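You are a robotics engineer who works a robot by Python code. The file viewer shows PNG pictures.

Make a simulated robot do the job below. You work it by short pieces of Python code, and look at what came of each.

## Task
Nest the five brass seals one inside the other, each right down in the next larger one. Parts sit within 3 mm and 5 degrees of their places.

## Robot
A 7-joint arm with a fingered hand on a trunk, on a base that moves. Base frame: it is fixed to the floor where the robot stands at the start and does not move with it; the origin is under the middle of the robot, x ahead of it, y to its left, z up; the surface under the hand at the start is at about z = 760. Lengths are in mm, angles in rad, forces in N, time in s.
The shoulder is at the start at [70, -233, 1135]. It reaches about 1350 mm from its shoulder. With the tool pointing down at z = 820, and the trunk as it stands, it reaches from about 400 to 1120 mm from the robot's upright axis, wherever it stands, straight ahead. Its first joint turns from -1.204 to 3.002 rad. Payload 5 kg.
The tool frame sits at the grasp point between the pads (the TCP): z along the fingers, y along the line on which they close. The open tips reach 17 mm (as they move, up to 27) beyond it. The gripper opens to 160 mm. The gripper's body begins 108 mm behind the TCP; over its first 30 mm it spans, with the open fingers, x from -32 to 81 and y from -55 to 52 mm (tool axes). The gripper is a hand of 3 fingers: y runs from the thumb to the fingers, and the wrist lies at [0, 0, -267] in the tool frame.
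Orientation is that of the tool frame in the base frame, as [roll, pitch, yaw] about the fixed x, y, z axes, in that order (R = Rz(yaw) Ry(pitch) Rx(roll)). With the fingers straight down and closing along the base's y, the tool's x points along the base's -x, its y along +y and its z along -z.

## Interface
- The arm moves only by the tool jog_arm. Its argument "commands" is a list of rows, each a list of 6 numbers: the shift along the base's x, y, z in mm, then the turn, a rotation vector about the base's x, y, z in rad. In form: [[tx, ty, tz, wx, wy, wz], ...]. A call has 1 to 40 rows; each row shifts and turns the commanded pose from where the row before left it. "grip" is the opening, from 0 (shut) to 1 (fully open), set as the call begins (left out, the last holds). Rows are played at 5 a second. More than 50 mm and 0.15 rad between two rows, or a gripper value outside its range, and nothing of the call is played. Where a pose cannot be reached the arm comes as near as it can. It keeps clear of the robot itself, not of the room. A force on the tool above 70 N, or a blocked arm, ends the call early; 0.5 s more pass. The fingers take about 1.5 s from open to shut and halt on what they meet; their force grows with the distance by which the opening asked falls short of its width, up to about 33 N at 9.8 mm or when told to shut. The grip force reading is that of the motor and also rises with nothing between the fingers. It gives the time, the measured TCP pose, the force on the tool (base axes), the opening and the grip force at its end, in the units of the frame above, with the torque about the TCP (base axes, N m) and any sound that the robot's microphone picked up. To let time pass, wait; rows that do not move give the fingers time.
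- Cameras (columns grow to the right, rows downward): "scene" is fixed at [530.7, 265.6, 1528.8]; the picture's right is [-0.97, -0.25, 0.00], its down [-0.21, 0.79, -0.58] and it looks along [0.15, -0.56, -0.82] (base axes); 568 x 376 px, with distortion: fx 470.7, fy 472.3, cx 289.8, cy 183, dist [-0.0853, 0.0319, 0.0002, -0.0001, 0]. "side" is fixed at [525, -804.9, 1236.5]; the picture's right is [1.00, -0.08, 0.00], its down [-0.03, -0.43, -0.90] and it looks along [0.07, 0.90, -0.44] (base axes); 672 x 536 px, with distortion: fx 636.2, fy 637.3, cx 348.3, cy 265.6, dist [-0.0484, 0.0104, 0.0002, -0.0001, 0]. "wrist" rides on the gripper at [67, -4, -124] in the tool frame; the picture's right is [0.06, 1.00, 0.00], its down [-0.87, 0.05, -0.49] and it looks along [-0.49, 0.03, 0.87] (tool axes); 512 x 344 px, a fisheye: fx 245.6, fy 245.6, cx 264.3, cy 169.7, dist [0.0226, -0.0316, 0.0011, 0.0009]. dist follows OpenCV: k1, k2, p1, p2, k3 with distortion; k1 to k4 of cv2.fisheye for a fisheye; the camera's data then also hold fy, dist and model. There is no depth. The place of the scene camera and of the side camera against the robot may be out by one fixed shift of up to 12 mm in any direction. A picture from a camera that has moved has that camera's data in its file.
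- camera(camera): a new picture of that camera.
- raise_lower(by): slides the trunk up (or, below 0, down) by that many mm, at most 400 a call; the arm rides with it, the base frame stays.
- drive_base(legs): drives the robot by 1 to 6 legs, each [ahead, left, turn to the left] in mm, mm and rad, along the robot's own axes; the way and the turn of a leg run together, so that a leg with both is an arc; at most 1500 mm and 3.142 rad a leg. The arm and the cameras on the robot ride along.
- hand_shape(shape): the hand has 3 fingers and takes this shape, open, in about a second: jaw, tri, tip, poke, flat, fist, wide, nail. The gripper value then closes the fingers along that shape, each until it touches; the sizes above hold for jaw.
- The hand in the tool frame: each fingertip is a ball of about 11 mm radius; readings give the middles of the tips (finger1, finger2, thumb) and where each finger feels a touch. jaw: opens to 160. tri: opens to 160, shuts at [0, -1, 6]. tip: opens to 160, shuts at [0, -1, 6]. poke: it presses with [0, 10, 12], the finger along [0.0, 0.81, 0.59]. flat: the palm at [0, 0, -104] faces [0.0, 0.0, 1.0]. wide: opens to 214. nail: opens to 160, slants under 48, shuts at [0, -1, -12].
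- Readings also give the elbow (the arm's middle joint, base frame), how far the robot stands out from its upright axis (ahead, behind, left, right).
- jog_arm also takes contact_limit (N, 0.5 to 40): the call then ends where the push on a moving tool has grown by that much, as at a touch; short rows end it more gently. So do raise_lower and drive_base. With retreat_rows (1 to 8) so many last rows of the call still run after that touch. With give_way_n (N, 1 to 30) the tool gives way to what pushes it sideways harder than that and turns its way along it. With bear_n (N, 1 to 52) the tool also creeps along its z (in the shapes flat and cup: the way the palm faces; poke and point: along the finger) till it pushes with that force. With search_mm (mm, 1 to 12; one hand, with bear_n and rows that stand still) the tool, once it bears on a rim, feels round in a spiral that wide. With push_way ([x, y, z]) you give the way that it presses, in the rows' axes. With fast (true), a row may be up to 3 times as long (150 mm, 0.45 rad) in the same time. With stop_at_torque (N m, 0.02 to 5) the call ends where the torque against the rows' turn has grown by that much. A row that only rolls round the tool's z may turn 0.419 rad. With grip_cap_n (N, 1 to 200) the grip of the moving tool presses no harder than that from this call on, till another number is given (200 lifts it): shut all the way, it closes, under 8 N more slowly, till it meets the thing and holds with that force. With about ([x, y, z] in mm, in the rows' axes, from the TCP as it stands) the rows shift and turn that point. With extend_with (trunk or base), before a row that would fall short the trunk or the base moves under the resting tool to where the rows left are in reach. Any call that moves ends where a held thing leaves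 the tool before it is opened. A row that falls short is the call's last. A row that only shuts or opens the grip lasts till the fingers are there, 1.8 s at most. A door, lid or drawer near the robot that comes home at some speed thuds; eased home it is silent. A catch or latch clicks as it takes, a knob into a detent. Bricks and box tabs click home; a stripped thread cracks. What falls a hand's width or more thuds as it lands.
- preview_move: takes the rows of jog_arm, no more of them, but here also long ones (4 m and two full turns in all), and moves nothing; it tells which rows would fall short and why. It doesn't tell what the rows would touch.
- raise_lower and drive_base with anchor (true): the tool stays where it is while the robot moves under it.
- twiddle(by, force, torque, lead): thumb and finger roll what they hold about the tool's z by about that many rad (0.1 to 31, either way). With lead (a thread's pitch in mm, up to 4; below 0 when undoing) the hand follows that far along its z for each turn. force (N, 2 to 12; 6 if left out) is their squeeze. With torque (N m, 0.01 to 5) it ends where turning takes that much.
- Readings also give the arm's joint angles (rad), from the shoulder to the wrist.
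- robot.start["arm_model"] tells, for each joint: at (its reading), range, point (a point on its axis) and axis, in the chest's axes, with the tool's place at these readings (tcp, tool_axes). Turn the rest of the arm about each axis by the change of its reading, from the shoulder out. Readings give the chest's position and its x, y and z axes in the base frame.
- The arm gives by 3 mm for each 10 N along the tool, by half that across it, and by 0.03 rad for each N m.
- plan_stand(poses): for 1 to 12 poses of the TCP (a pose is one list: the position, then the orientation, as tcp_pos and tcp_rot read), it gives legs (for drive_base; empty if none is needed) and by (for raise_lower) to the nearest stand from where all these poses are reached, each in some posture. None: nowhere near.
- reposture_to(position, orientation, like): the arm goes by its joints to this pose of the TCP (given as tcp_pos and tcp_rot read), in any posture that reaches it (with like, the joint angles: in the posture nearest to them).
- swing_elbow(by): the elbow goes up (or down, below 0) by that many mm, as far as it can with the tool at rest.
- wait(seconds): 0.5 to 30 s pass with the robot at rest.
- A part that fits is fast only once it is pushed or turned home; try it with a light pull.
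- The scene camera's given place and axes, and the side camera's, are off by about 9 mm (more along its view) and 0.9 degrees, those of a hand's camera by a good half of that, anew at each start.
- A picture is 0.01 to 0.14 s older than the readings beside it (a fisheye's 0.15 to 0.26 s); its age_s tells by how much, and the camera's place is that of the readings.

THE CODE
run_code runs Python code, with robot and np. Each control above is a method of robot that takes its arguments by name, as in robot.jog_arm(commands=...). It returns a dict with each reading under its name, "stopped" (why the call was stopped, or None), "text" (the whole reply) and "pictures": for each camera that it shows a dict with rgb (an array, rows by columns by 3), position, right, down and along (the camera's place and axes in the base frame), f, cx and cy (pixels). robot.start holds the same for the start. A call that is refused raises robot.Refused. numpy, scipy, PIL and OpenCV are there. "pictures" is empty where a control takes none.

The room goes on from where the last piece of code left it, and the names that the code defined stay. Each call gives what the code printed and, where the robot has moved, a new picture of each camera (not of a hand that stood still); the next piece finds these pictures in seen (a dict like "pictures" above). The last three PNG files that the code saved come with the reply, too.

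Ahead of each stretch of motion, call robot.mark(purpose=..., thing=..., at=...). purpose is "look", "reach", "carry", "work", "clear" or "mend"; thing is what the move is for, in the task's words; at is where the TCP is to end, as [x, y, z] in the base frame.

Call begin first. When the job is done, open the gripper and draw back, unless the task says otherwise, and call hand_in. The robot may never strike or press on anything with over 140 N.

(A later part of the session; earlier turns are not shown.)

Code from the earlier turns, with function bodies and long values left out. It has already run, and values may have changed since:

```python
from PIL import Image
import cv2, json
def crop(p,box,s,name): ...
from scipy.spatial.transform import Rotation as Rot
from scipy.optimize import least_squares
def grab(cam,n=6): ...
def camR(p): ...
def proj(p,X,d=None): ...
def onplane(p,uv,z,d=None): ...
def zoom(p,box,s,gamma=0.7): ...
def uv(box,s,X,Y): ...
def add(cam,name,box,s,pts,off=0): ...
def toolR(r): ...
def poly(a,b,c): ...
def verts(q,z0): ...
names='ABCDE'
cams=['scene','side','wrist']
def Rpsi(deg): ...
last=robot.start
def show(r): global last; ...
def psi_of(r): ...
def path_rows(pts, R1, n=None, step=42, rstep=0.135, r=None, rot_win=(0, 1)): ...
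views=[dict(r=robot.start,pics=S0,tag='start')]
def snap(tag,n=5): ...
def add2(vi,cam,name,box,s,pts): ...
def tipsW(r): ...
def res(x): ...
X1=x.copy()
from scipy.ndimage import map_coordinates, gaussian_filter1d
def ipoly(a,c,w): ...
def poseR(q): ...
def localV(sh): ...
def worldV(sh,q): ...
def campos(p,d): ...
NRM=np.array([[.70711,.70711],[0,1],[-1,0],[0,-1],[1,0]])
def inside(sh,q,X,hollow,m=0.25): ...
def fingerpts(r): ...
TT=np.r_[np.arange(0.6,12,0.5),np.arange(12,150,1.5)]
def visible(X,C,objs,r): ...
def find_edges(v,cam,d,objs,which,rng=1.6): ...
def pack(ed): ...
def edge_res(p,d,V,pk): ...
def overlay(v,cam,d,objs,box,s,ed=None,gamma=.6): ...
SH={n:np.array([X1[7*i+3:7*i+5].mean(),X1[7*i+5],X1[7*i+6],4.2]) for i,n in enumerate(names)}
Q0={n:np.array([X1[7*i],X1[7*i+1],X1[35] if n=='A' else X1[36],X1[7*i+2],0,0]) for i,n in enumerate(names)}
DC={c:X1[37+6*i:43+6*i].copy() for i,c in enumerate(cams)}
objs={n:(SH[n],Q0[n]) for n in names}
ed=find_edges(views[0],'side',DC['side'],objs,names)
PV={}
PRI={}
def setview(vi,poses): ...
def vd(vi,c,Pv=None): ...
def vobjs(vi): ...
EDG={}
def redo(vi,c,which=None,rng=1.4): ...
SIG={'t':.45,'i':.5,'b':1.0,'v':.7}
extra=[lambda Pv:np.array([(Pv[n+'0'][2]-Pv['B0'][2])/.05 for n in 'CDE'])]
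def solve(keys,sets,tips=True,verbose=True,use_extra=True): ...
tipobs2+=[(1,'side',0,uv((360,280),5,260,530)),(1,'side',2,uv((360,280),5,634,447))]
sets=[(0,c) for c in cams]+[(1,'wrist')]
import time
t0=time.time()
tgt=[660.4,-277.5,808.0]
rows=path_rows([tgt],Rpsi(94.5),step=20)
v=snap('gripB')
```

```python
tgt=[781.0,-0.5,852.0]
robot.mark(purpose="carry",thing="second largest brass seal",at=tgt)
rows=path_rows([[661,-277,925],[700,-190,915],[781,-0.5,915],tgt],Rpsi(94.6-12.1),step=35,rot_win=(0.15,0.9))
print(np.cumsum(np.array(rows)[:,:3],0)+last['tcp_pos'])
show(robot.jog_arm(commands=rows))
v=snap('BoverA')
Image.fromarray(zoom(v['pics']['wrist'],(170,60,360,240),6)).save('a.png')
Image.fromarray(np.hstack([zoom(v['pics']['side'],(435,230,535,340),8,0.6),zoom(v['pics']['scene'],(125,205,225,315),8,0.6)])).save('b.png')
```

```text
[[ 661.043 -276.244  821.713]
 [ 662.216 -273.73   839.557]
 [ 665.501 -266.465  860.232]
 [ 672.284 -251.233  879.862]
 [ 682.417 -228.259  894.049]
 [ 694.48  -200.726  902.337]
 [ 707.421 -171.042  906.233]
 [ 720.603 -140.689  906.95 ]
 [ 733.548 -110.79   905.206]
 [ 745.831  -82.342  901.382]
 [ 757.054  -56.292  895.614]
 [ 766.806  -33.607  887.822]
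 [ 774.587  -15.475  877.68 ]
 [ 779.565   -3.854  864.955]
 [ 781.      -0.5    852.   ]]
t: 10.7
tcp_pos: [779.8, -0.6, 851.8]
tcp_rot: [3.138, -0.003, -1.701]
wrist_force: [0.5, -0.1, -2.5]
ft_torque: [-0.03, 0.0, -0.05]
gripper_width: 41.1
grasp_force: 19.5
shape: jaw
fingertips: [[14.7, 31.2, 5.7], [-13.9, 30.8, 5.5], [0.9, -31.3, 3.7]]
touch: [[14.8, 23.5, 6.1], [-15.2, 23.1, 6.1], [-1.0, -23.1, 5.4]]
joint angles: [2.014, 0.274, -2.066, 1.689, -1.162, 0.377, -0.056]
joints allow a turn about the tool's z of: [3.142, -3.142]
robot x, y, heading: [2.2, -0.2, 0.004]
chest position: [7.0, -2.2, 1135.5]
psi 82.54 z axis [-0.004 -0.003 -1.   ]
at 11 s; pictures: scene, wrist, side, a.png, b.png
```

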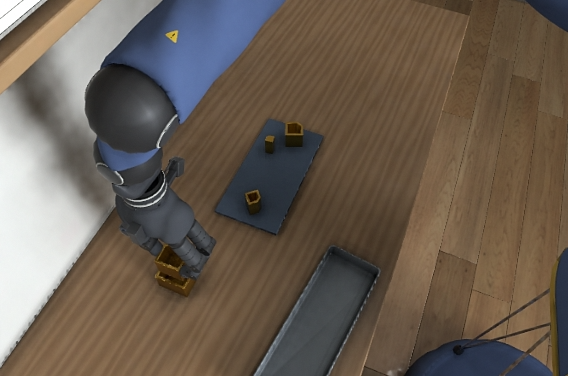

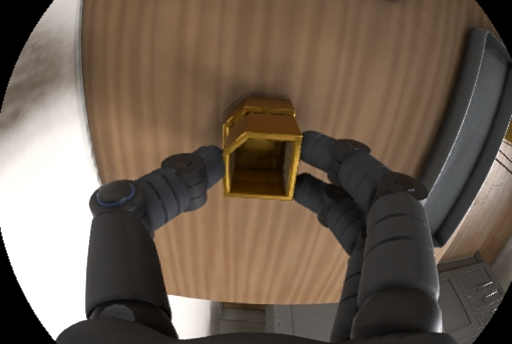

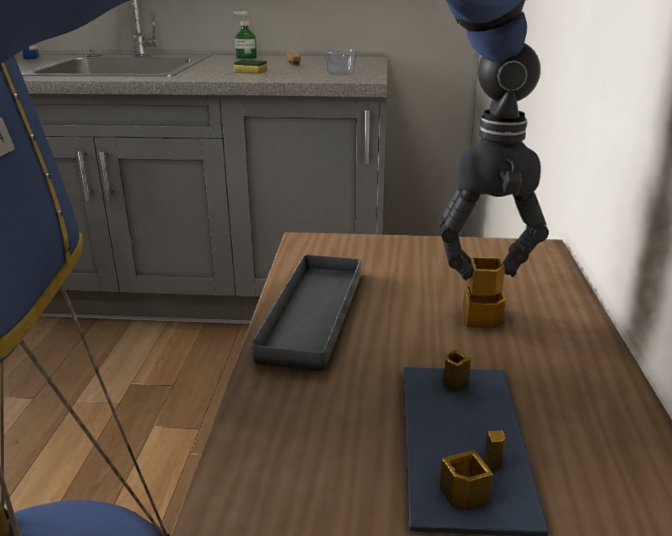

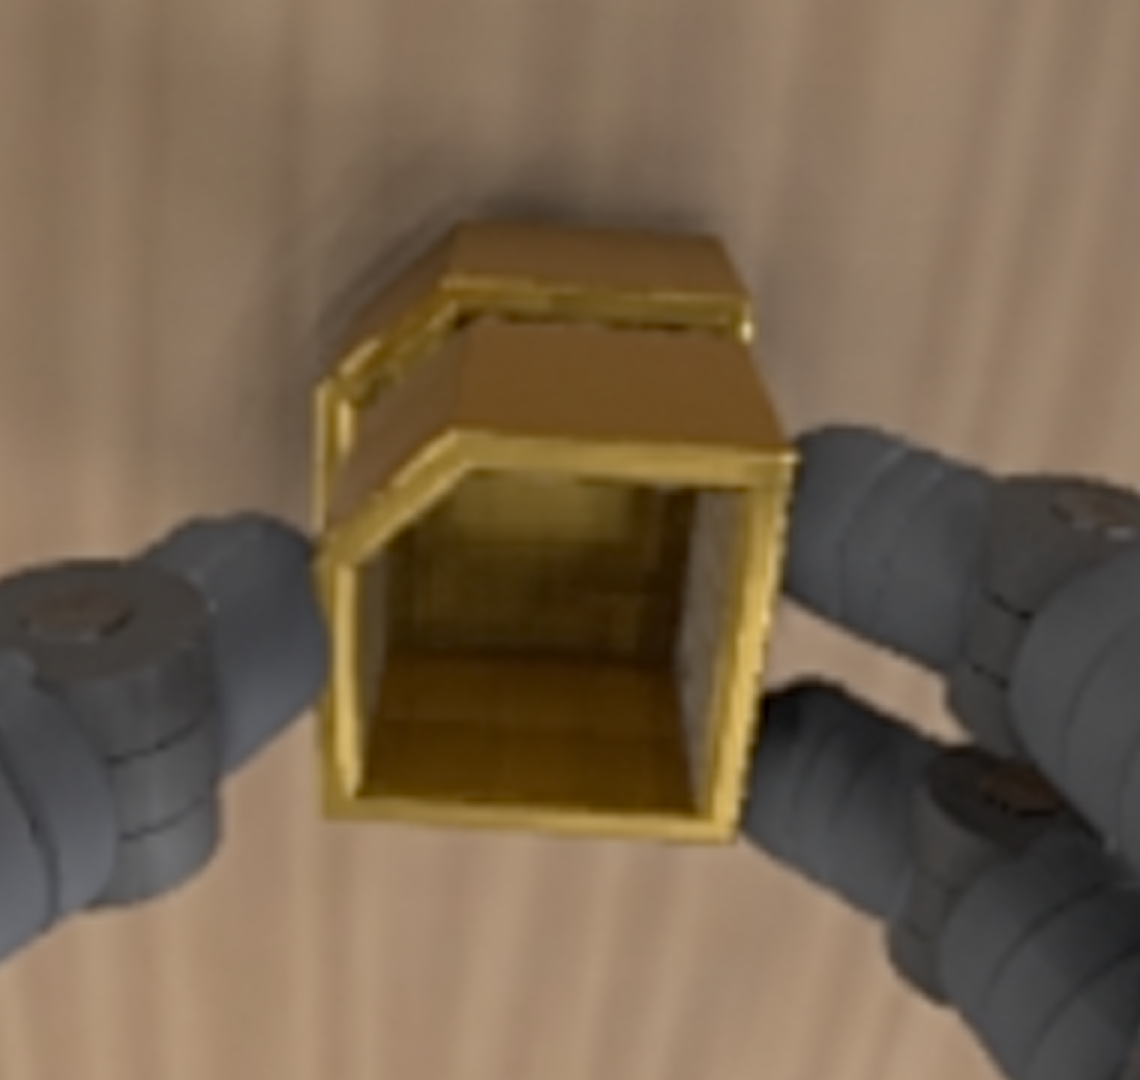

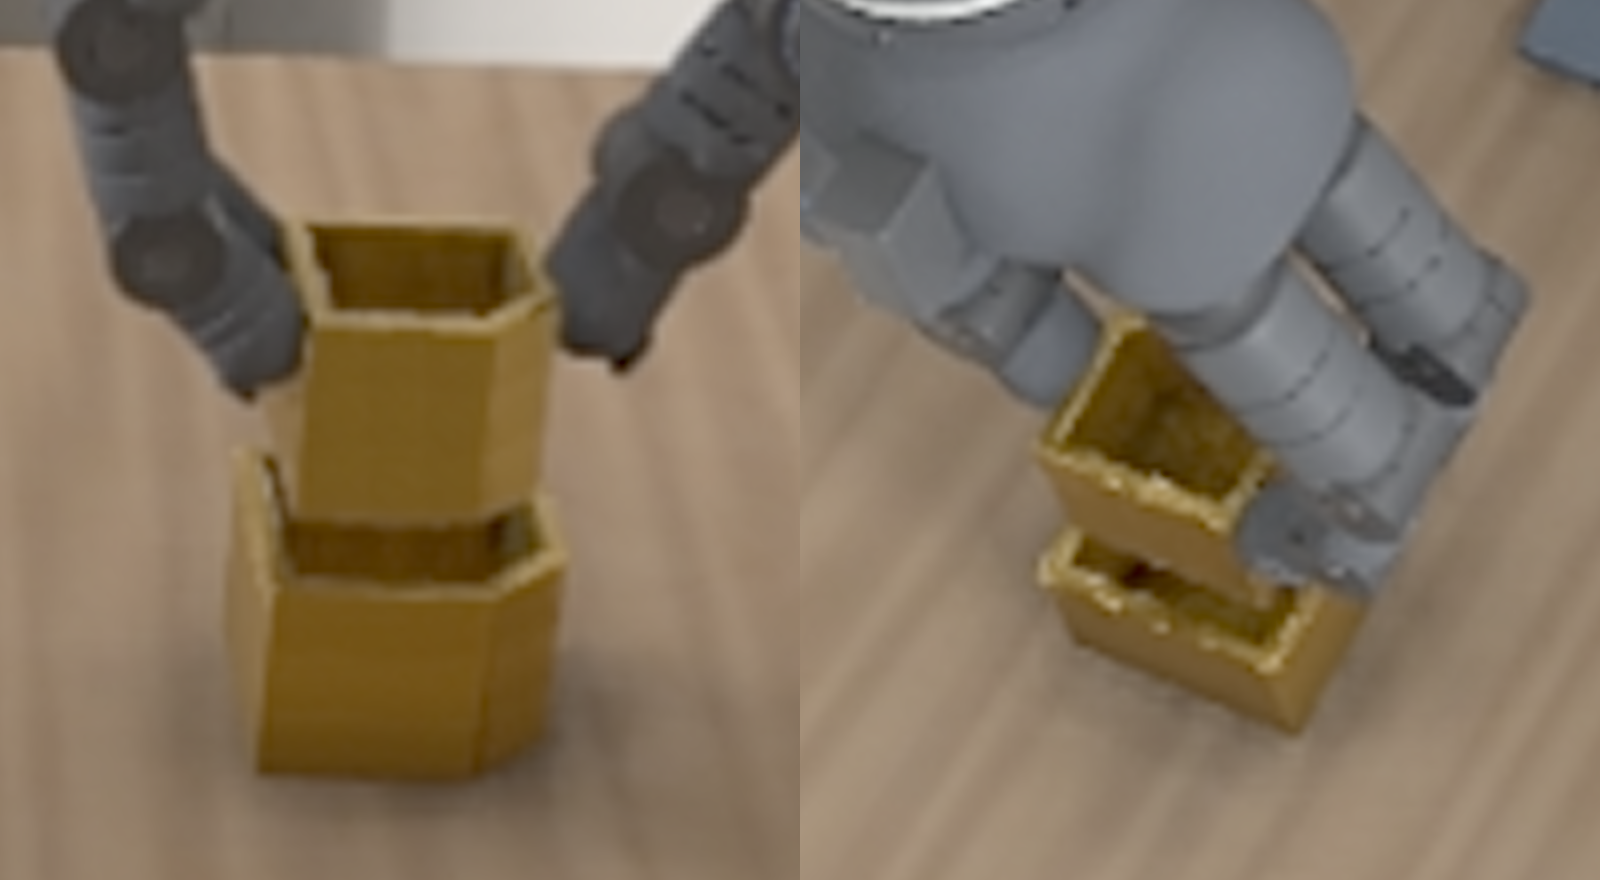

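```python
def carry_pose(q,ra,rb):
    Ra,Rb=toolR(ra),toolR(rb); M=Rb@Ra.T
    pos=M@(q[:3]-np.array(ra['tcp_pos']))+rb['tcp_pos']; R=M@poseR(q)
    z=R[:,2]; w=np.cross([0,0,1],z); Rz=Rot.from_rotvec(w).as_matrix().T@R
    return np.r_[pos,np.arctan2(Rz[1,0],Rz[0,0]),w[:2]]
def newpose(k,q,sd): PV[k]=np.array(q,float).copy(); PRI[k]=(np.array(q,float).copy(),np.array(sd,float))
newpose('B1',PV['B0'],[2,2,.5,.03,.01,.01])
setview(2,dict(A='A0',B='B1',C='C0',D='D0',E='E0'))
newpose('B2',carry_pose(PV['B0'],views[2]['r'],views[3]['r']),[2,2,2,.03,.03,.03])
setview(3,dict(A='A0',B='B2',C='C0',D='D0',E='E0'))
for it in range(2):
    redo(2,'wrist','BCDE'); redo(3,'wrist','AB',1.8); redo(3,'side','AB'); redo(3,'scene','AB')
    solve(['B1','v2','B2','v3'],[(2,'wrist'),(3,'wrist'),(3,'side'),(3,'scene')],tips=False,verbose=it==1)
def tri(vi,name='a.png',wbox=(205,85,320,210)):
    Image.fromarray(overlay(views[vi],'wrist',vd(vi,'wrist'),vobjs(vi),wbox,9,EDG[vi,'wrist'][0])).save('a.png')
    Image.fromarray(np.hstack([overlay(views[vi],'side',vd(vi,'side'),vobjs(vi),(450,240,520,335),11,EDG[vi,'side'][0]),overlay(views[vi],'scene',vd(vi,'scene'),vobjs(vi),(140,215,210,310),11,EDG[vi,'scene'][0])])).save('b.png')
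tri(3)
```

```text
B1 [ 659.054 -277.988  771.558] yaw,tilts [-84.921  -0.609   0.924] sd [0.24 0.27 0.28] [0.24 0.25 0.38]
v2 [ 0.845  0.465 -0.565 -0.    -0.002 -0.   ] sd [0.164 0.143 0.093 0.001 0.001 0.001]
B2 [778.875  -2.918 815.903] yaw,tilts [-96.316  -1.096   2.773] sd [0.33 0.24 0.22] [0.27 0.26 0.47]
v3 [-0.185 -0.478  0.365 -0.001  0.001  0.001] sd [0.244 0.222 0.245 0.001 0.001 0.001]
rms 0.7537897681820339 1009
at 11 s; pictures: a.png, b.png
```

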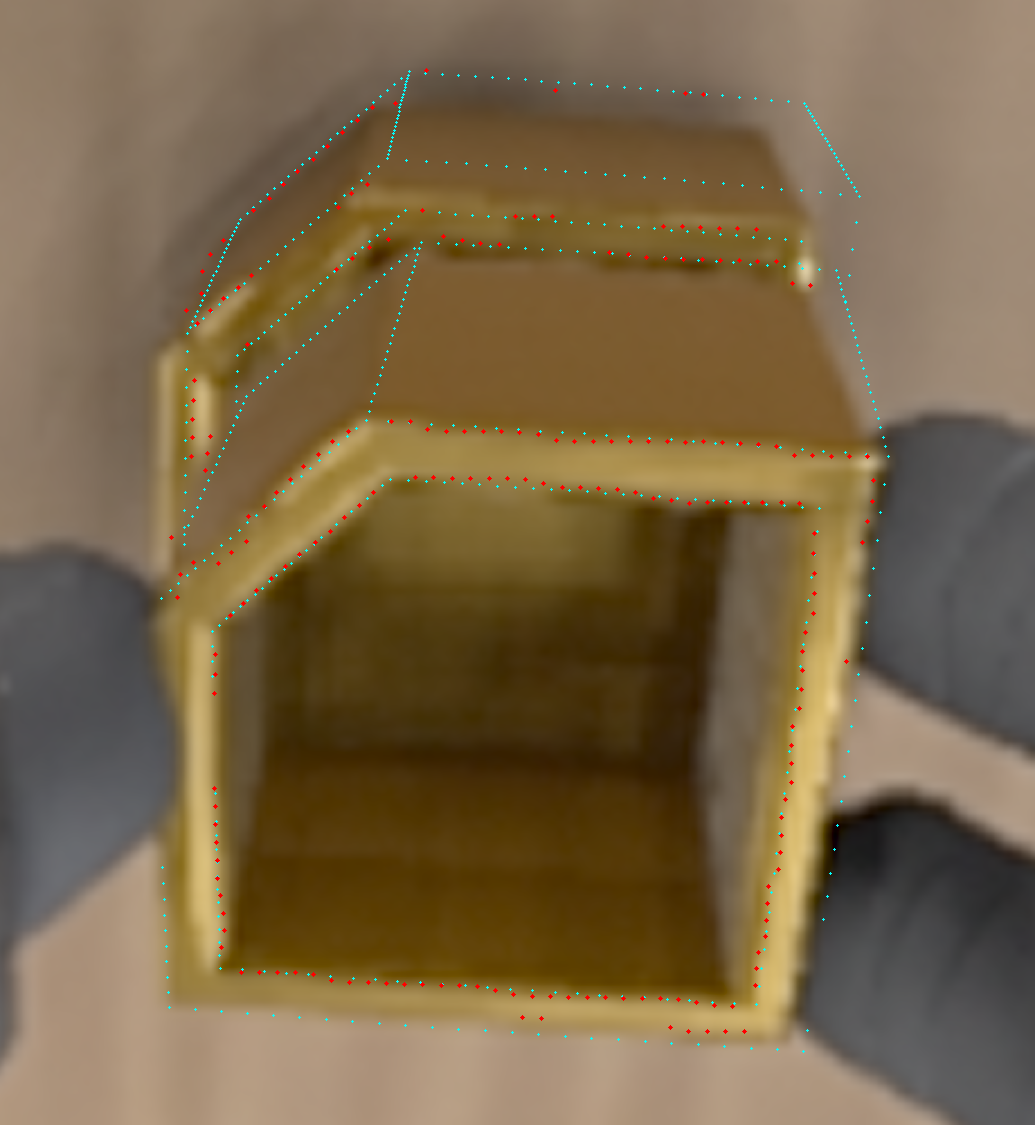

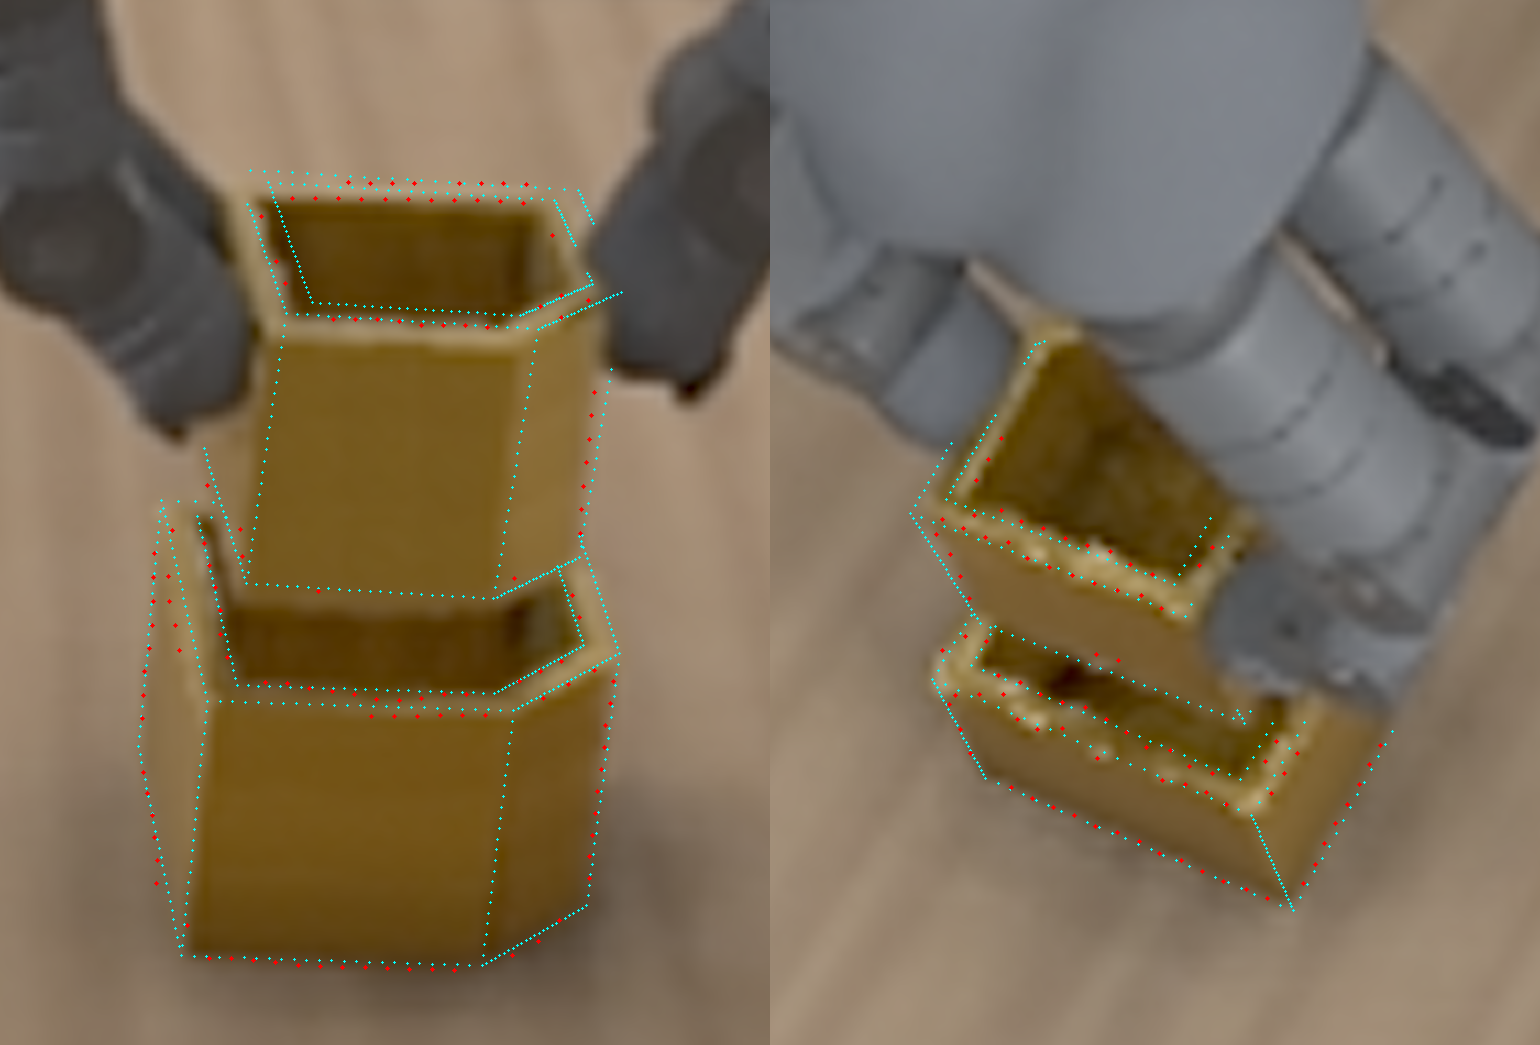

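```python
MAN=[]
def man(vi,cam,name,box,s,pts,off=0):
    for k,(X,Y) in pts.items(): MAN.append((vi,cam,name,k,uv(box,s,X-off,Y)))
man(3,'wrist','A',(170,60),6,{0:(443,272),1:(316,387),4:(750,294),5:(462,221),9:(722,236)})
man(3,'wrist','B',(170,60),6,{0:(455,428),1:(315,552),2:(324,820),3:(735,843),4:(799,455),5:(478,320),9:(742,338)})
man(3,'side','B',(435,230),8,{4:(310,325),0:(492,333),1:(555,290),2:(522,222),3:(283,215),9:(297,520),5:(482,527)})
man(3,'side','A',(435,230),8,{4:(274,594),0:(490,600),1:(570,558),3:(236,448),9:(256,772),5:(475,778)})
man(3,'scene','B',(125,205),8,{2:(1036,445),7:(1070,520),8:(1272,607)},800)
man(3,'scene','A',(125,205),8,{2:(1036,578),3:(1275,675),8:(1297,740),7:(1073,645)},800)
def solve(keys,sets,mans=(),tips=False,verbose=True,use_extra=False,msig=0.5):
    x0=np.concatenate([PV[k] for k in keys]); idx=np.cumsum([0]+[len(PV[k]) for k in keys])
    sg={(s,n):np.array([SIG[k] for k in pk[5]]) for s in sets for n,pk in EDG[s][1].items()}
    M={}
    for vi,c,n,k,u in MAN:
        if vi in mans: M.setdefault((vi,c,n),[]).append([k,*u])
    M={k:np.array(a) for k,a in M.items()}
    def f(x):
        Pv=dict(PV); Pv.update({k:x[idx[i]:idx[i+1]] for i,k in enumerate(keys)})
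        r=[]
        for s in sets:
            vi,c=s; d=vd(vi,c,Pv); p=views[vi]['pics'][c]
            for n,pk in EDG[s][1].items():
                e=edge_res(p,d,worldV(Pv['sh_'+n],Pv[views[vi]['poses'][n]]),pk)
                e=np.sign(e)*0.45*np.sqrt(np.log1p((e/.45)**2))
                r.append(e/sg[s,n])
        for (vi,c,n),a in M.items():
            r.append(((proj(views[vi]['pics'][c],worldV(Pv['sh_'+n],Pv[views[vi]['poses'][n]])[a[:,0].astype(int)],vd(vi,c,Pv))-a[:,1:])/msig).ravel())
        if tips: r+=[(proj(views[vi]['pics'][c],tipsW(views[vi]['r'])[k],Pv['cam_'+c])[0]-u)/1.5 for vi,c,k,u in tipobs2]
        r+=[(Pv[k]-PRI[k][0])/PRI[k][1] for k in keys]
        if use_extra: r+=[g(Pv) for g in extra]
        return np.concatenate(r)
    sol=least_squares(f,x0,x_scale='jac',max_nfev=15,ftol=1e-5)
    sd=np.sqrt(np.diag(np.linalg.inv(sol.jac.T@sol.jac)))
    for i,k in enumerate(keys):
        PV[k]=sol.x[idx[i]:idx[i+1]].copy()
        if verbose:
            if k[0] in names: print(k,PV[k][:3],'yaw,tilts',np.degrees(PV[k][3:]),'sd',sd[idx[i]:idx[i]+3].round(2),np.degrees(sd[idx[i]+3:idx[i+1]]).round(2))
            else: print(k,PV[k],'sd',sd[idx[i]:idx[i+1]])
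    if verbose: print('rms',np.sqrt(np.mean(sol.fun**2)),len(sol.fun))
    return sol
VS=np.r_[np.full(3,1.5),np.full(3,.004)]
for vi in range(4): PRI['v%d'%vi]=(np.zeros(6),VS)
newpose('B2',carry_pose(PV['B0'],views[2]['r'],views[3]['r']),[4,4,4,.03,.03,.03])
solve(['B2','v3'],[],mans=[3])
for it in range(2):
    redo(2,'wrist','BCDE',1.0); redo(3,'wrist','AB',1.0); redo(3,'side','AB',1.0); redo(3,'scene','AB',1.0)
    solve(['B1','v2','B2','v3'],[(2,'wrist'),(3,'wrist'),(3,'side'),(3,'scene')],mans=[3],verbose=it==1)
tri(3)
```

```text
B2 [778.272  -3.864 814.79 ] yaw,tilts [-97.386  -0.503  -0.69 ] sd [0.24 0.29 0.31] [0.29 0.4  0.36]
v3 [ 2.238 -1.397 -2.636 -0.004 -0.002 -0.001] sd [0.585 0.601 0.59  0.003 0.003 0.003]
rms 0.9298070248687886 76
B1 [ 659.014 -277.665  771.11 ] yaw,tilts [-85.177  -0.431   0.622] sd [0.25 0.24 0.26] [0.25 0.23 0.41]
v2 [ 1.03   0.896 -0.583 -0.003 -0.001  0.001] sd [0.355 0.195 0.116 0.001 0.002 0.001]
B2 [778.382  -3.321 814.726] yaw,tilts [-97.235  -0.354  -0.475] sd [0.17 0.19 0.14] [0.24 0.23 0.28]
v3 [ 2.467 -0.672 -2.877 -0.007 -0.    -0.001] sd [0.49  0.403 0.3   0.002 0.003 0.002]
rms 0.6653550366507333 1022
at 11 s; pictures: a.png, b.png
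```

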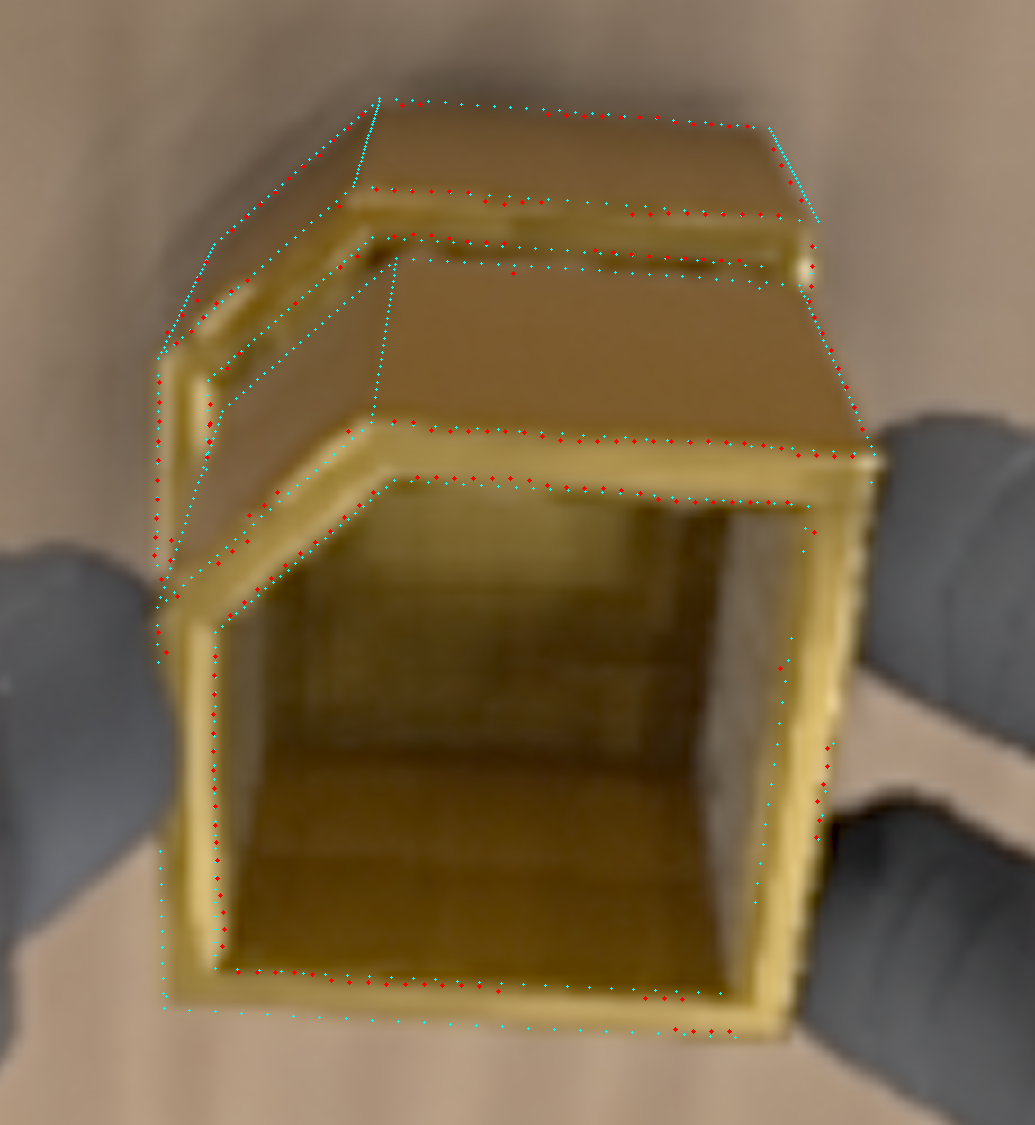

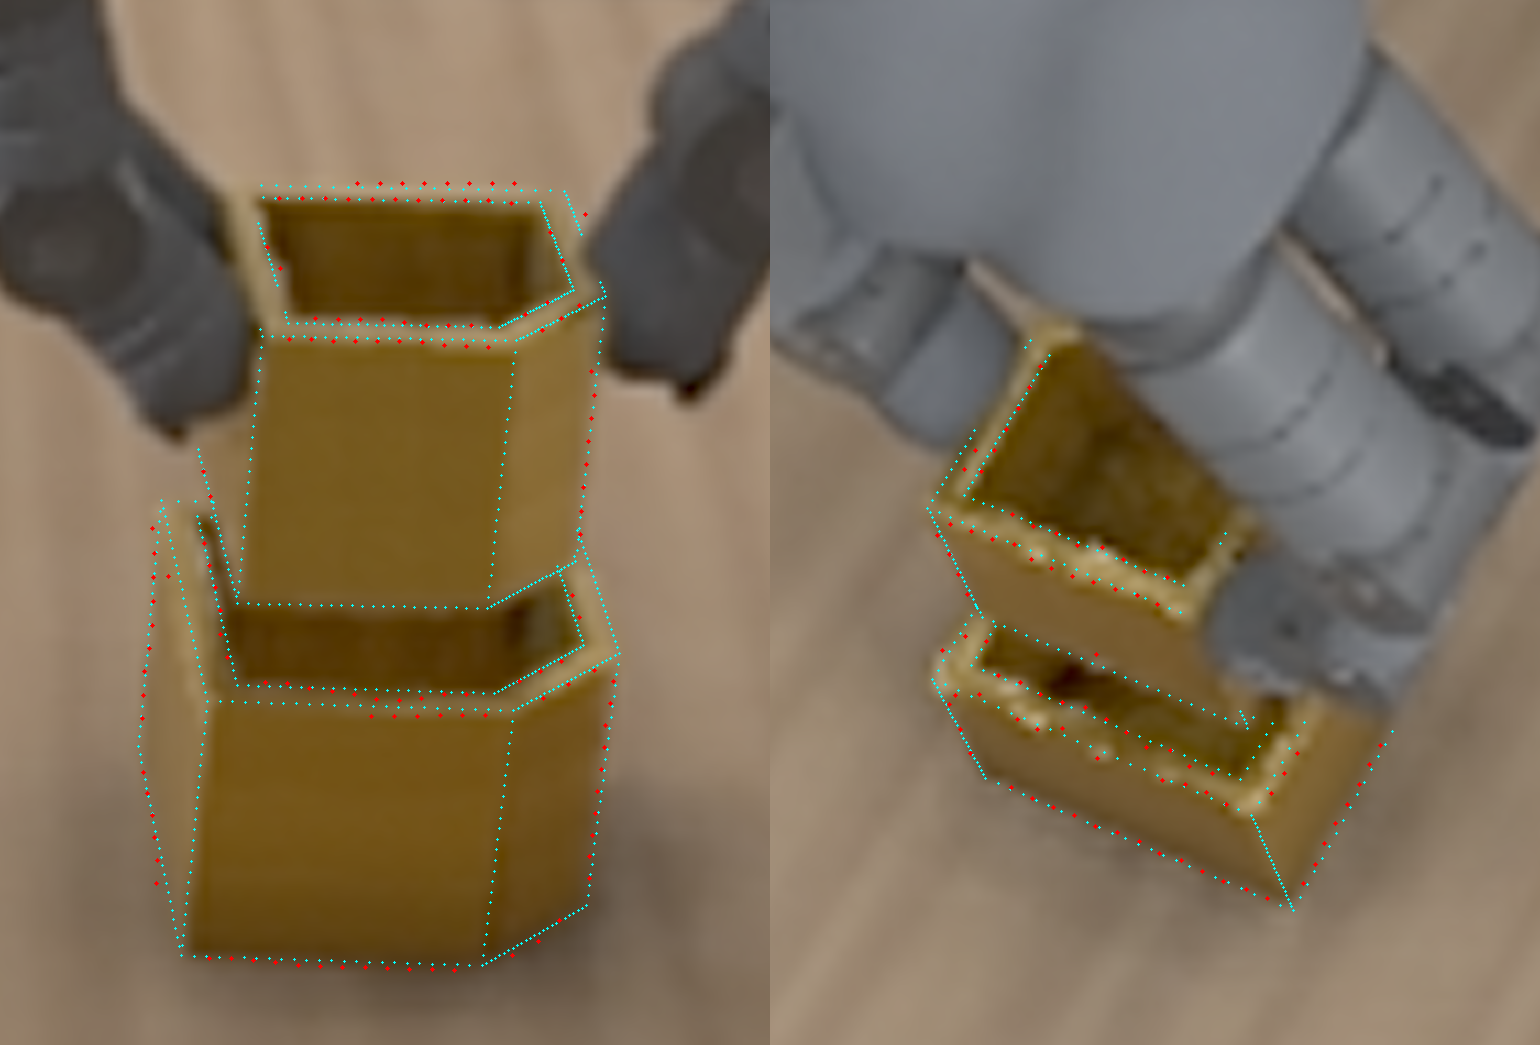

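```python
def shp(Pv):
    S=np.array([Pv['sh_'+n] for n in names])
    return np.r_[np.diff(S[:,0],2)/.05,np.diff(S[:,1],2)/.05,np.diff(S[:,2],2)/.1,np.diff(S[:,3])/.03]
extra.append(shp)
for vi in (0,1,2): PRI['v%d'%vi]=(np.zeros(6),np.r_[np.full(3,1.0),np.full(3,.003)])
sets=[(0,c) for c in cams]+[(1,'wrist'),(2,'wrist'),(3,'wrist'),(3,'side'),(3,'scene')]
t0=time.time()
for it in range(2):
    solve(list(PV),sets,mans=[3],tips=True,use_extra=True,verbose=it==1)
    if it==0:
        for s in sets: redo(*s,which=('AB' if s[0]==3 else None),rng=1.0)
print(time.time()-t0)
print('B2-A',PV['B2'][:3]-PV['A0'][:3]-[0,0,PV['sh_A'][2]],np.degrees(PV['B2'][3:]-PV['A0'][3:]))
```

```text
cam_scene [  1.169   4.901 -13.559   0.011  -0.017   0.009] sd [2.465 2.17  2.054 0.002 0.003 0.003]
cam_side [-8.333 -9.102  2.338  0.002 -0.001  0.006] sd [1.959 1.349 1.758 0.002 0.003 0.002]
cam_wrist [ 2.974 -1.312 -7.528 -0.007 -0.007  0.009] sd [0.57  0.475 0.694 0.002 0.002 0.003]
sh_A [55.471 16.039 38.134  4.019] sd [0.144 0.119 0.216 0.041]
A0 [782.109  -0.374 762.885] yaw,tilts [-97.411   0.     -0.   ] sd [0.8  0.82 0.65] [0.24 0.01 0.01]
sh_B [45.546 13.276 38.077  3.992] sd [0.112 0.077 0.186 0.033]
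B0 [ 661.306 -277.027  771.262] yaw,tilts [-85.591   0.     -0.   ] sd [0.55 0.61 0.51] [0.24 0.01 0.01]
sh_C [35.607 10.524 38.017  4.027] sd [0.092 0.078 0.194 0.033]
C0 [ 667.675 -349.45   771.266] yaw,tilts [-164.563    0.       0.   ] sd [0.64 0.67 0.51] [0.21 0.01 0.01]
sh_D [25.665  7.756 37.957  4.04 ] sd [0.081 0.114 0.209 0.042]
D0 [ 698.534 -167.837  771.247] yaw,tilts [126.509  -0.      0.   ] sd [0.53 0.61 0.51] [0.69 0.01 0.01]
sh_E [15.727  4.978 37.928  4.041] sd [0.085 0.171 0.254 0.052]
E0 [ 708.188 -309.95   771.271] yaw,tilts [-89.264  -0.      0.   ] sd [0.59 0.64 0.51] [0.74 0.01 0.01]
v0 [-0.266  0.278  0.691  0.002 -0.002 -0.001] sd [0.793 0.814 0.727 0.002 0.002 0.002]
v1 [-0.425  0.001  0.524 -0.     0.    -0.   ] sd [0.622 0.578 0.538 0.002 0.002 0.002]
B1 [ 659.51  -277.681  771.244] yaw,tilts [-85.203  -0.683   0.581] sd [0.59 0.67 0.44] [0.29 0.29 0.4 ]
v2 [ 0.277  0.465  0.072 -0.    -0.     0.001] sd [0.604 0.572 0.529 0.002 0.002 0.002]
B2 [779.387  -2.909 814.822] yaw,tilts [-97.157  -0.21   -0.399] sd [0.79 0.82 0.58] [0.29 0.24 0.28]
v3 [ 1.375 -0.823 -2.341 -0.005  0.     0.001] sd [0.86  0.748 0.721 0.003 0.003 0.003]
rms 0.5760642156038144 2677
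28.78512740135193
B2-A [-2.723 -2.535 13.804] [ 0.254 -0.211 -0.399]
at 11 s; pictures: none, as the robot has not moved
```

```python
def align_target(qh,qt,ht,gap,r=None,gain_tilt=1.0):
    r=r or last
    Rt=poseR(np.r_[qt[:4],qh[4:]*(1-gain_tilt)]); M=Rt@poseR(qh).T
    goal=qt[:3]+poseR(qt)@[0,0,ht+gap]
    return goal+M@(np.array(r['tcp_pos'])-qh[:3]), M@toolR(r)
p1,R1=align_target(PV['B2'],PV['A0'],38.1,3.0,gain_tilt=0.7)
print(p1)
robot.mark(purpose="carry",thing="second largest brass seal",at=list(p1))
show(robot.jog_arm(commands=path_rows([p1],R1,n=3)))
v=snap('B3mm'); vi=len(views)-1
def refit(vi,held,key,prevkey,prevvi,others,sd=(2,2,2,.02,.015,.015),which=None,free=()):
    newpose(key,carry_pose(PV[prevkey],views[prevvi]['r'],views[vi]['r']),sd)
    setview(vi,{**others,held:key}); PV['v%d'%vi]=PV['v%d'%prevvi].copy(); PRI['v%d'%vi]=(PV['v%d'%prevvi].copy(),np.r_[np.full(3,.7),np.full(3,.002)])
    for it,rg in enumerate([1.5,1.2,1.0]):
        for c in cams: redo(vi,c,which or list(views[vi]['poses']),rg)
        solve([key,'v%d'%vi,*free],[(vi,c) for c in cams],mans=[vi],verbose=it==2)
refit(vi,'B','B3','B2',3,dict(A='A0'))
print('pred',PRI['B3'][0][:3]-PV['A0'][:3]-[0,0,38.1])
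print('B3-A',PV['B3'][:3]-PV['A0'][:3]-[0,0,38.1],np.degrees(PV['B3'][3:]-PV['A0'][3:]))
tri(vi)
```

```text
[782.712   1.837 840.966]
t: 11.7
tcp_pos: [784.3, 1.5, 841.0]
tcp_rot: [3.138, -0.002, -1.701]
wrist_force: [-0.2, -0.7, -3.4]
ft_torque: [0.03, 0.01, -0.03]
gripper_width: 41.1
grasp_force: 20.0
shape: jaw
fingertips: [[14.7, 31.2, 5.7], [-13.9, 30.8, 5.5], [0.9, -31.3, 3.7]]
touch: [[14.8, 23.1, 5.9], [-14.5, 22.2, 6.0], [-0.1, -23.4, 4.8]]
joint angles: [2.0, 0.269, -2.07, 1.679, -1.155, 0.367, -0.059]
joints allow a turn about the tool's z of: [3.142, -3.142]
robot x, y, heading: [2.2, -0.2, 0.004]
chest position: [7.0, -2.2, 1135.5]
psi 82.54 z axis [-0.004 -0.002 -1.   ]
B3 [782.772   0.312 804.058] yaw,tilts [-97.93    0.755  -0.058] sd [0.3  0.3  0.15] [0.42 0.34 0.48]
v4 [ 1.634 -1.083 -1.426 -0.007  0.     0.002] sd [0.324 0.317 0.434 0.002 0.002 0.002]
rms 0.5917458965557112 271
pred [ 1.782 -0.399  3.035]
B3-A [0.663 0.686 3.073] [-0.518  0.755 -0.058]
at 12 s; pictures: scene, wrist, side, a.png, b.png
```

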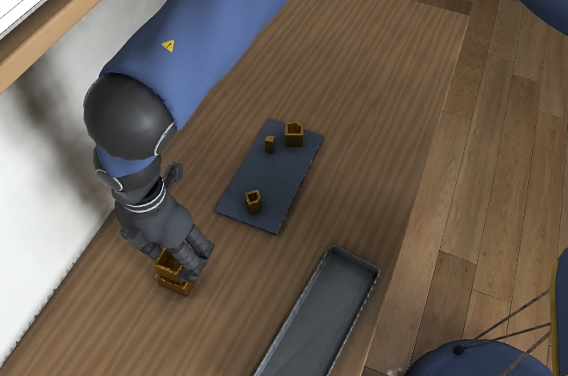

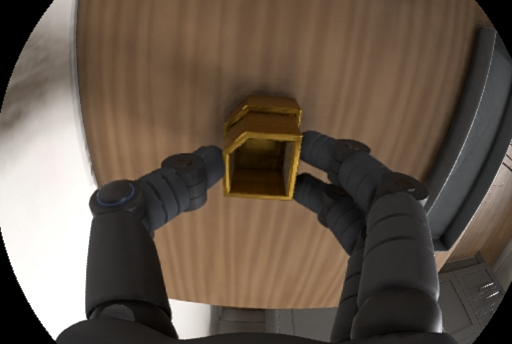

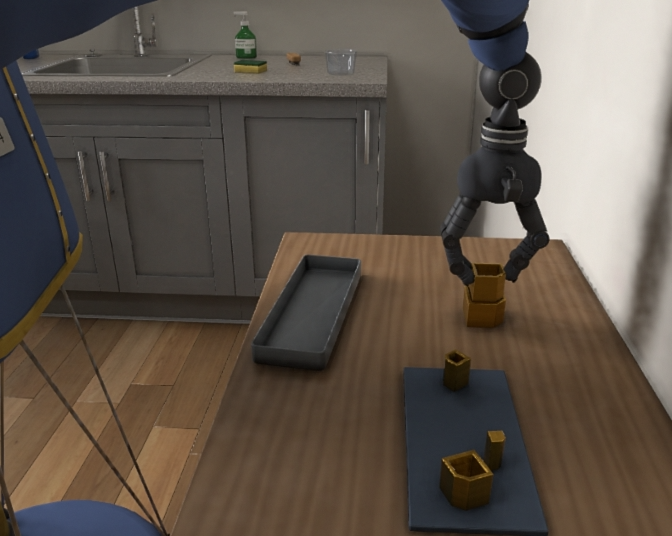

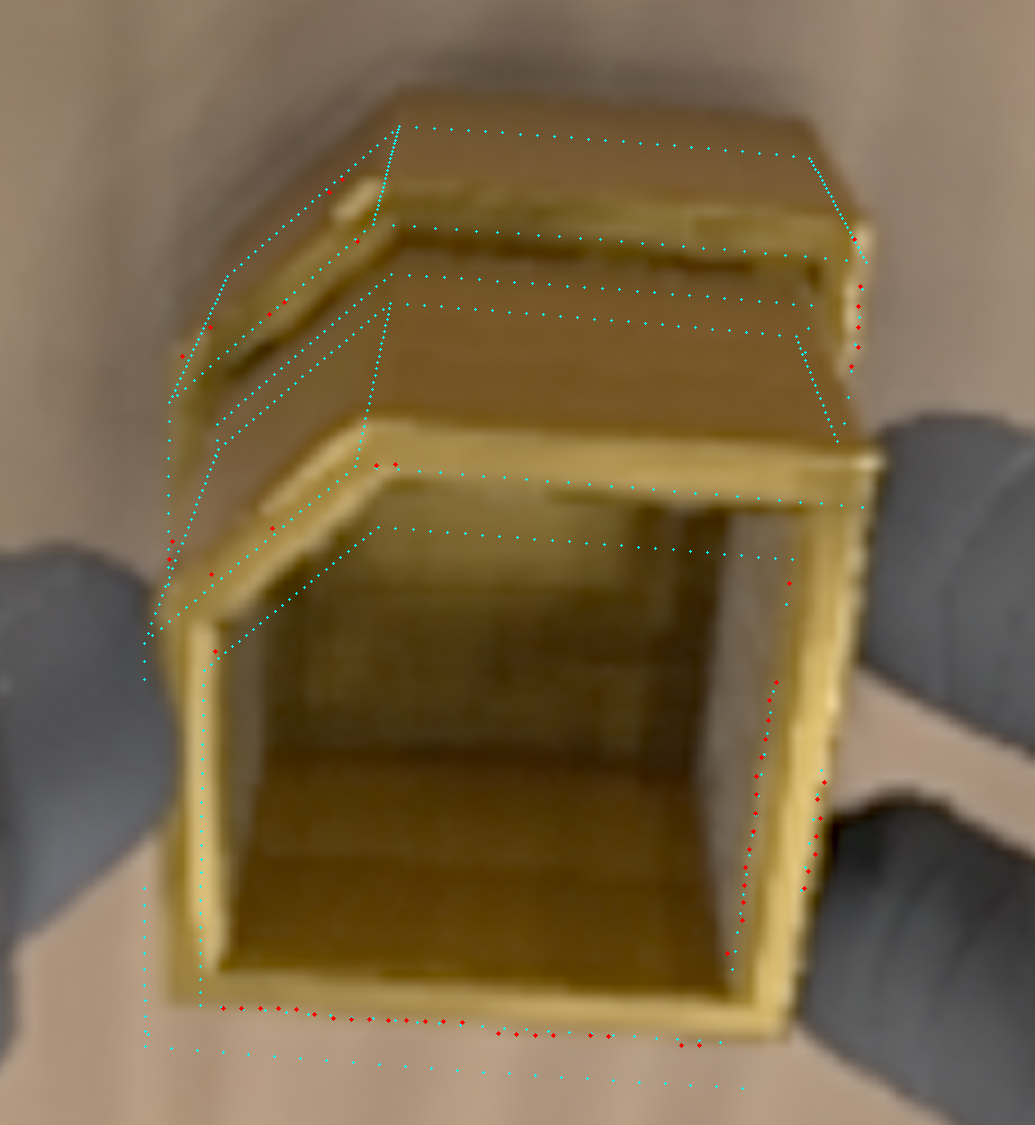

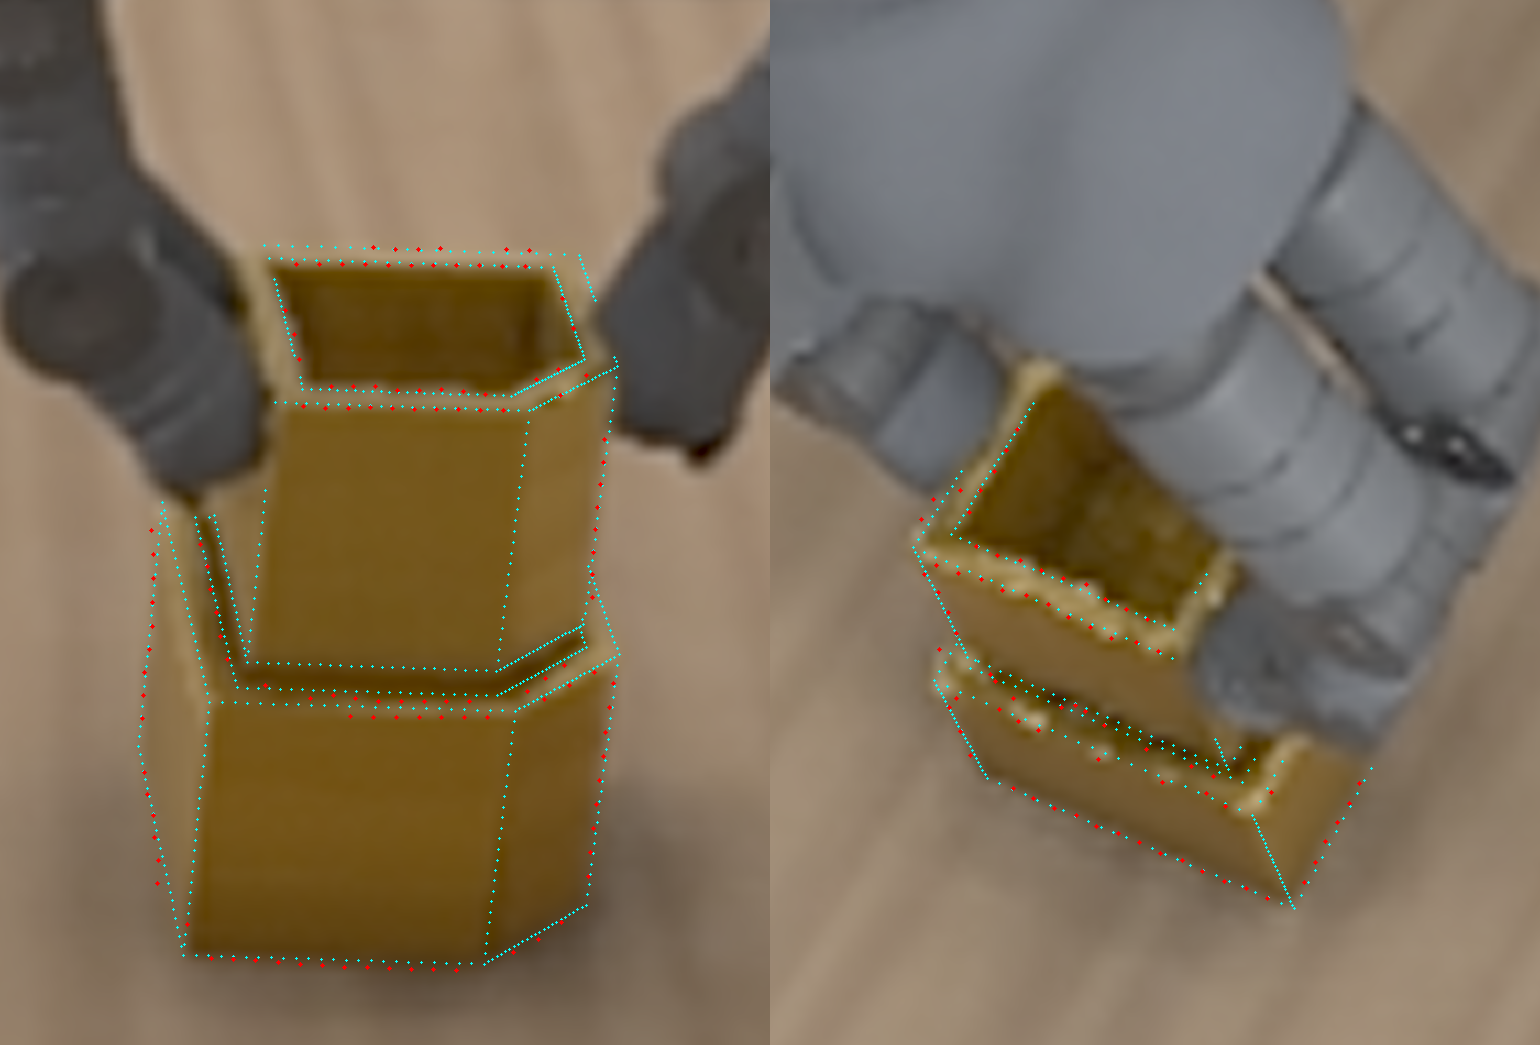

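```python
for v in views:
    r=v['r']; p=v['pics']['wrist']; R=toolR(r)
    print(v['tag'],R.T@(p['position']-np.array(r['tcp_pos'])), Rot.from_matrix(camR(p)@R@(camR(views[0]['pics']['wrist'])@toolR(views[0]['r'])).T).as_rotvec(), p['position'])
p=last['pictures'].get('wrist'); print(p and p['position'])
for i in range(3):
    q=robot.camera(camera='wrist'); print(q['pictures']['wrist']['position'],q['pictures']['wrist']['along'],q.get('tcp_pos'),q['text'])
print(seen['wrist']['position'])
```

```text
start [  66.577   -3.887 -124.703] [0. 0. 0.] [ 624.5 -135.  1208.4]
aboveB [  66.479   -4.489 -123.995] [-0.001 -0.001  0.002] [ 670.1 -344.5  993.9]
gripB [  66.452   -4.848 -124.675] [-0.001 -0.001  0.   ] [ 670.3 -342.6  932.8]
BoverA [  65.281   -6.036 -124.327] [-0.003 -0.003  0.002] [777.8 -65.8 976.3]
B3mm [  67.981   -4.489 -124.381] [-0.003 -0.002  0.004] [780.4 -66.3 965.5]
None
[780.4 -66.3 965.5] [ 0.03   0.487 -0.873] None taken
[780.4 -66.3 965.5] [ 0.03   0.487 -0.873] None taken
[780.4 -66.3 965.5] [ 0.03   0.487 -0.873] None taken
[780.4 -66.3 965.5]
at 12 s; pictures: none, as the robot has not moved
```

```python
def camT(vi):
    p=views[vi]['pics']['wrist']; d=vd(vi,'wrist')
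    return Rot.from_rotvec(d[3:]).as_matrix()@camR(p), campos(p,d)
def set_camT(vi,Rc,C):
    p=views[vi]['pics']['wrist']; R=camR(p)
    PV['v%d'%vi]=np.r_[R@(C-p['position']),Rot.from_matrix(Rc@R.T).as_rotvec()]-PV['cam_wrist']
def refit(vi,held,key,prevkey,prevvi,others,q0=None,sd=(2,2,2,.02,.015,.015),which=None,free=(),rgs=(2.0,1.5,1.2,1.0)):
    if q0 is None: q0=carry_pose(PV[prevkey],views[prevvi]['r'],views[vi]['r'])
    newpose(key,q0,sd); setview(vi,{**others,held:key})
    Rc,C=camT(prevvi); M=poseR(PV[key])@poseR(PV[prevkey]).T
    set_camT(vi,Rc@M.T,PV[key][:3]+M@(C-PV[prevkey][:3]))
    PRI['v%d'%vi]=(PV['v%d'%vi].copy(),np.r_[np.full(3,1.5),np.full(3,.005)])
    for it,rg in enumerate(rgs):
        for c in cams: redo(vi,c,which or list(views[vi]['poses']),rg)
        solve([key,'v%d'%vi,*free],[(vi,c) for c in cams],mans=[vi],verbose=it==len(rgs)-1)
refit(4,'B','B3','B2',3,dict(A='A0'),q0=PV['A0']+[0.6,0,41.1,0,0,0])
print('B3-A',PV['B3'][:3]-PV['A0'][:3]-[0,0,38.1],np.degrees(PV['B3'][3:]-PV['A0'][3:]))
tri(4)
```

```text
B3 [782.605   1.039 803.914] yaw,tilts [-96.986   1.204   0.231] sd [0.27 0.26 0.15] [0.34 0.31 0.43]
v4 [-0.008  1.088 -0.401  0.    -0.007 -0.001] sd [0.618 0.461 0.326 0.003 0.003 0.003]
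rms 0.6171086827344268 442
B3-A [0.496 1.413 2.929] [0.425 1.204 0.231]
at 12 s; pictures: a.png, b.png
```

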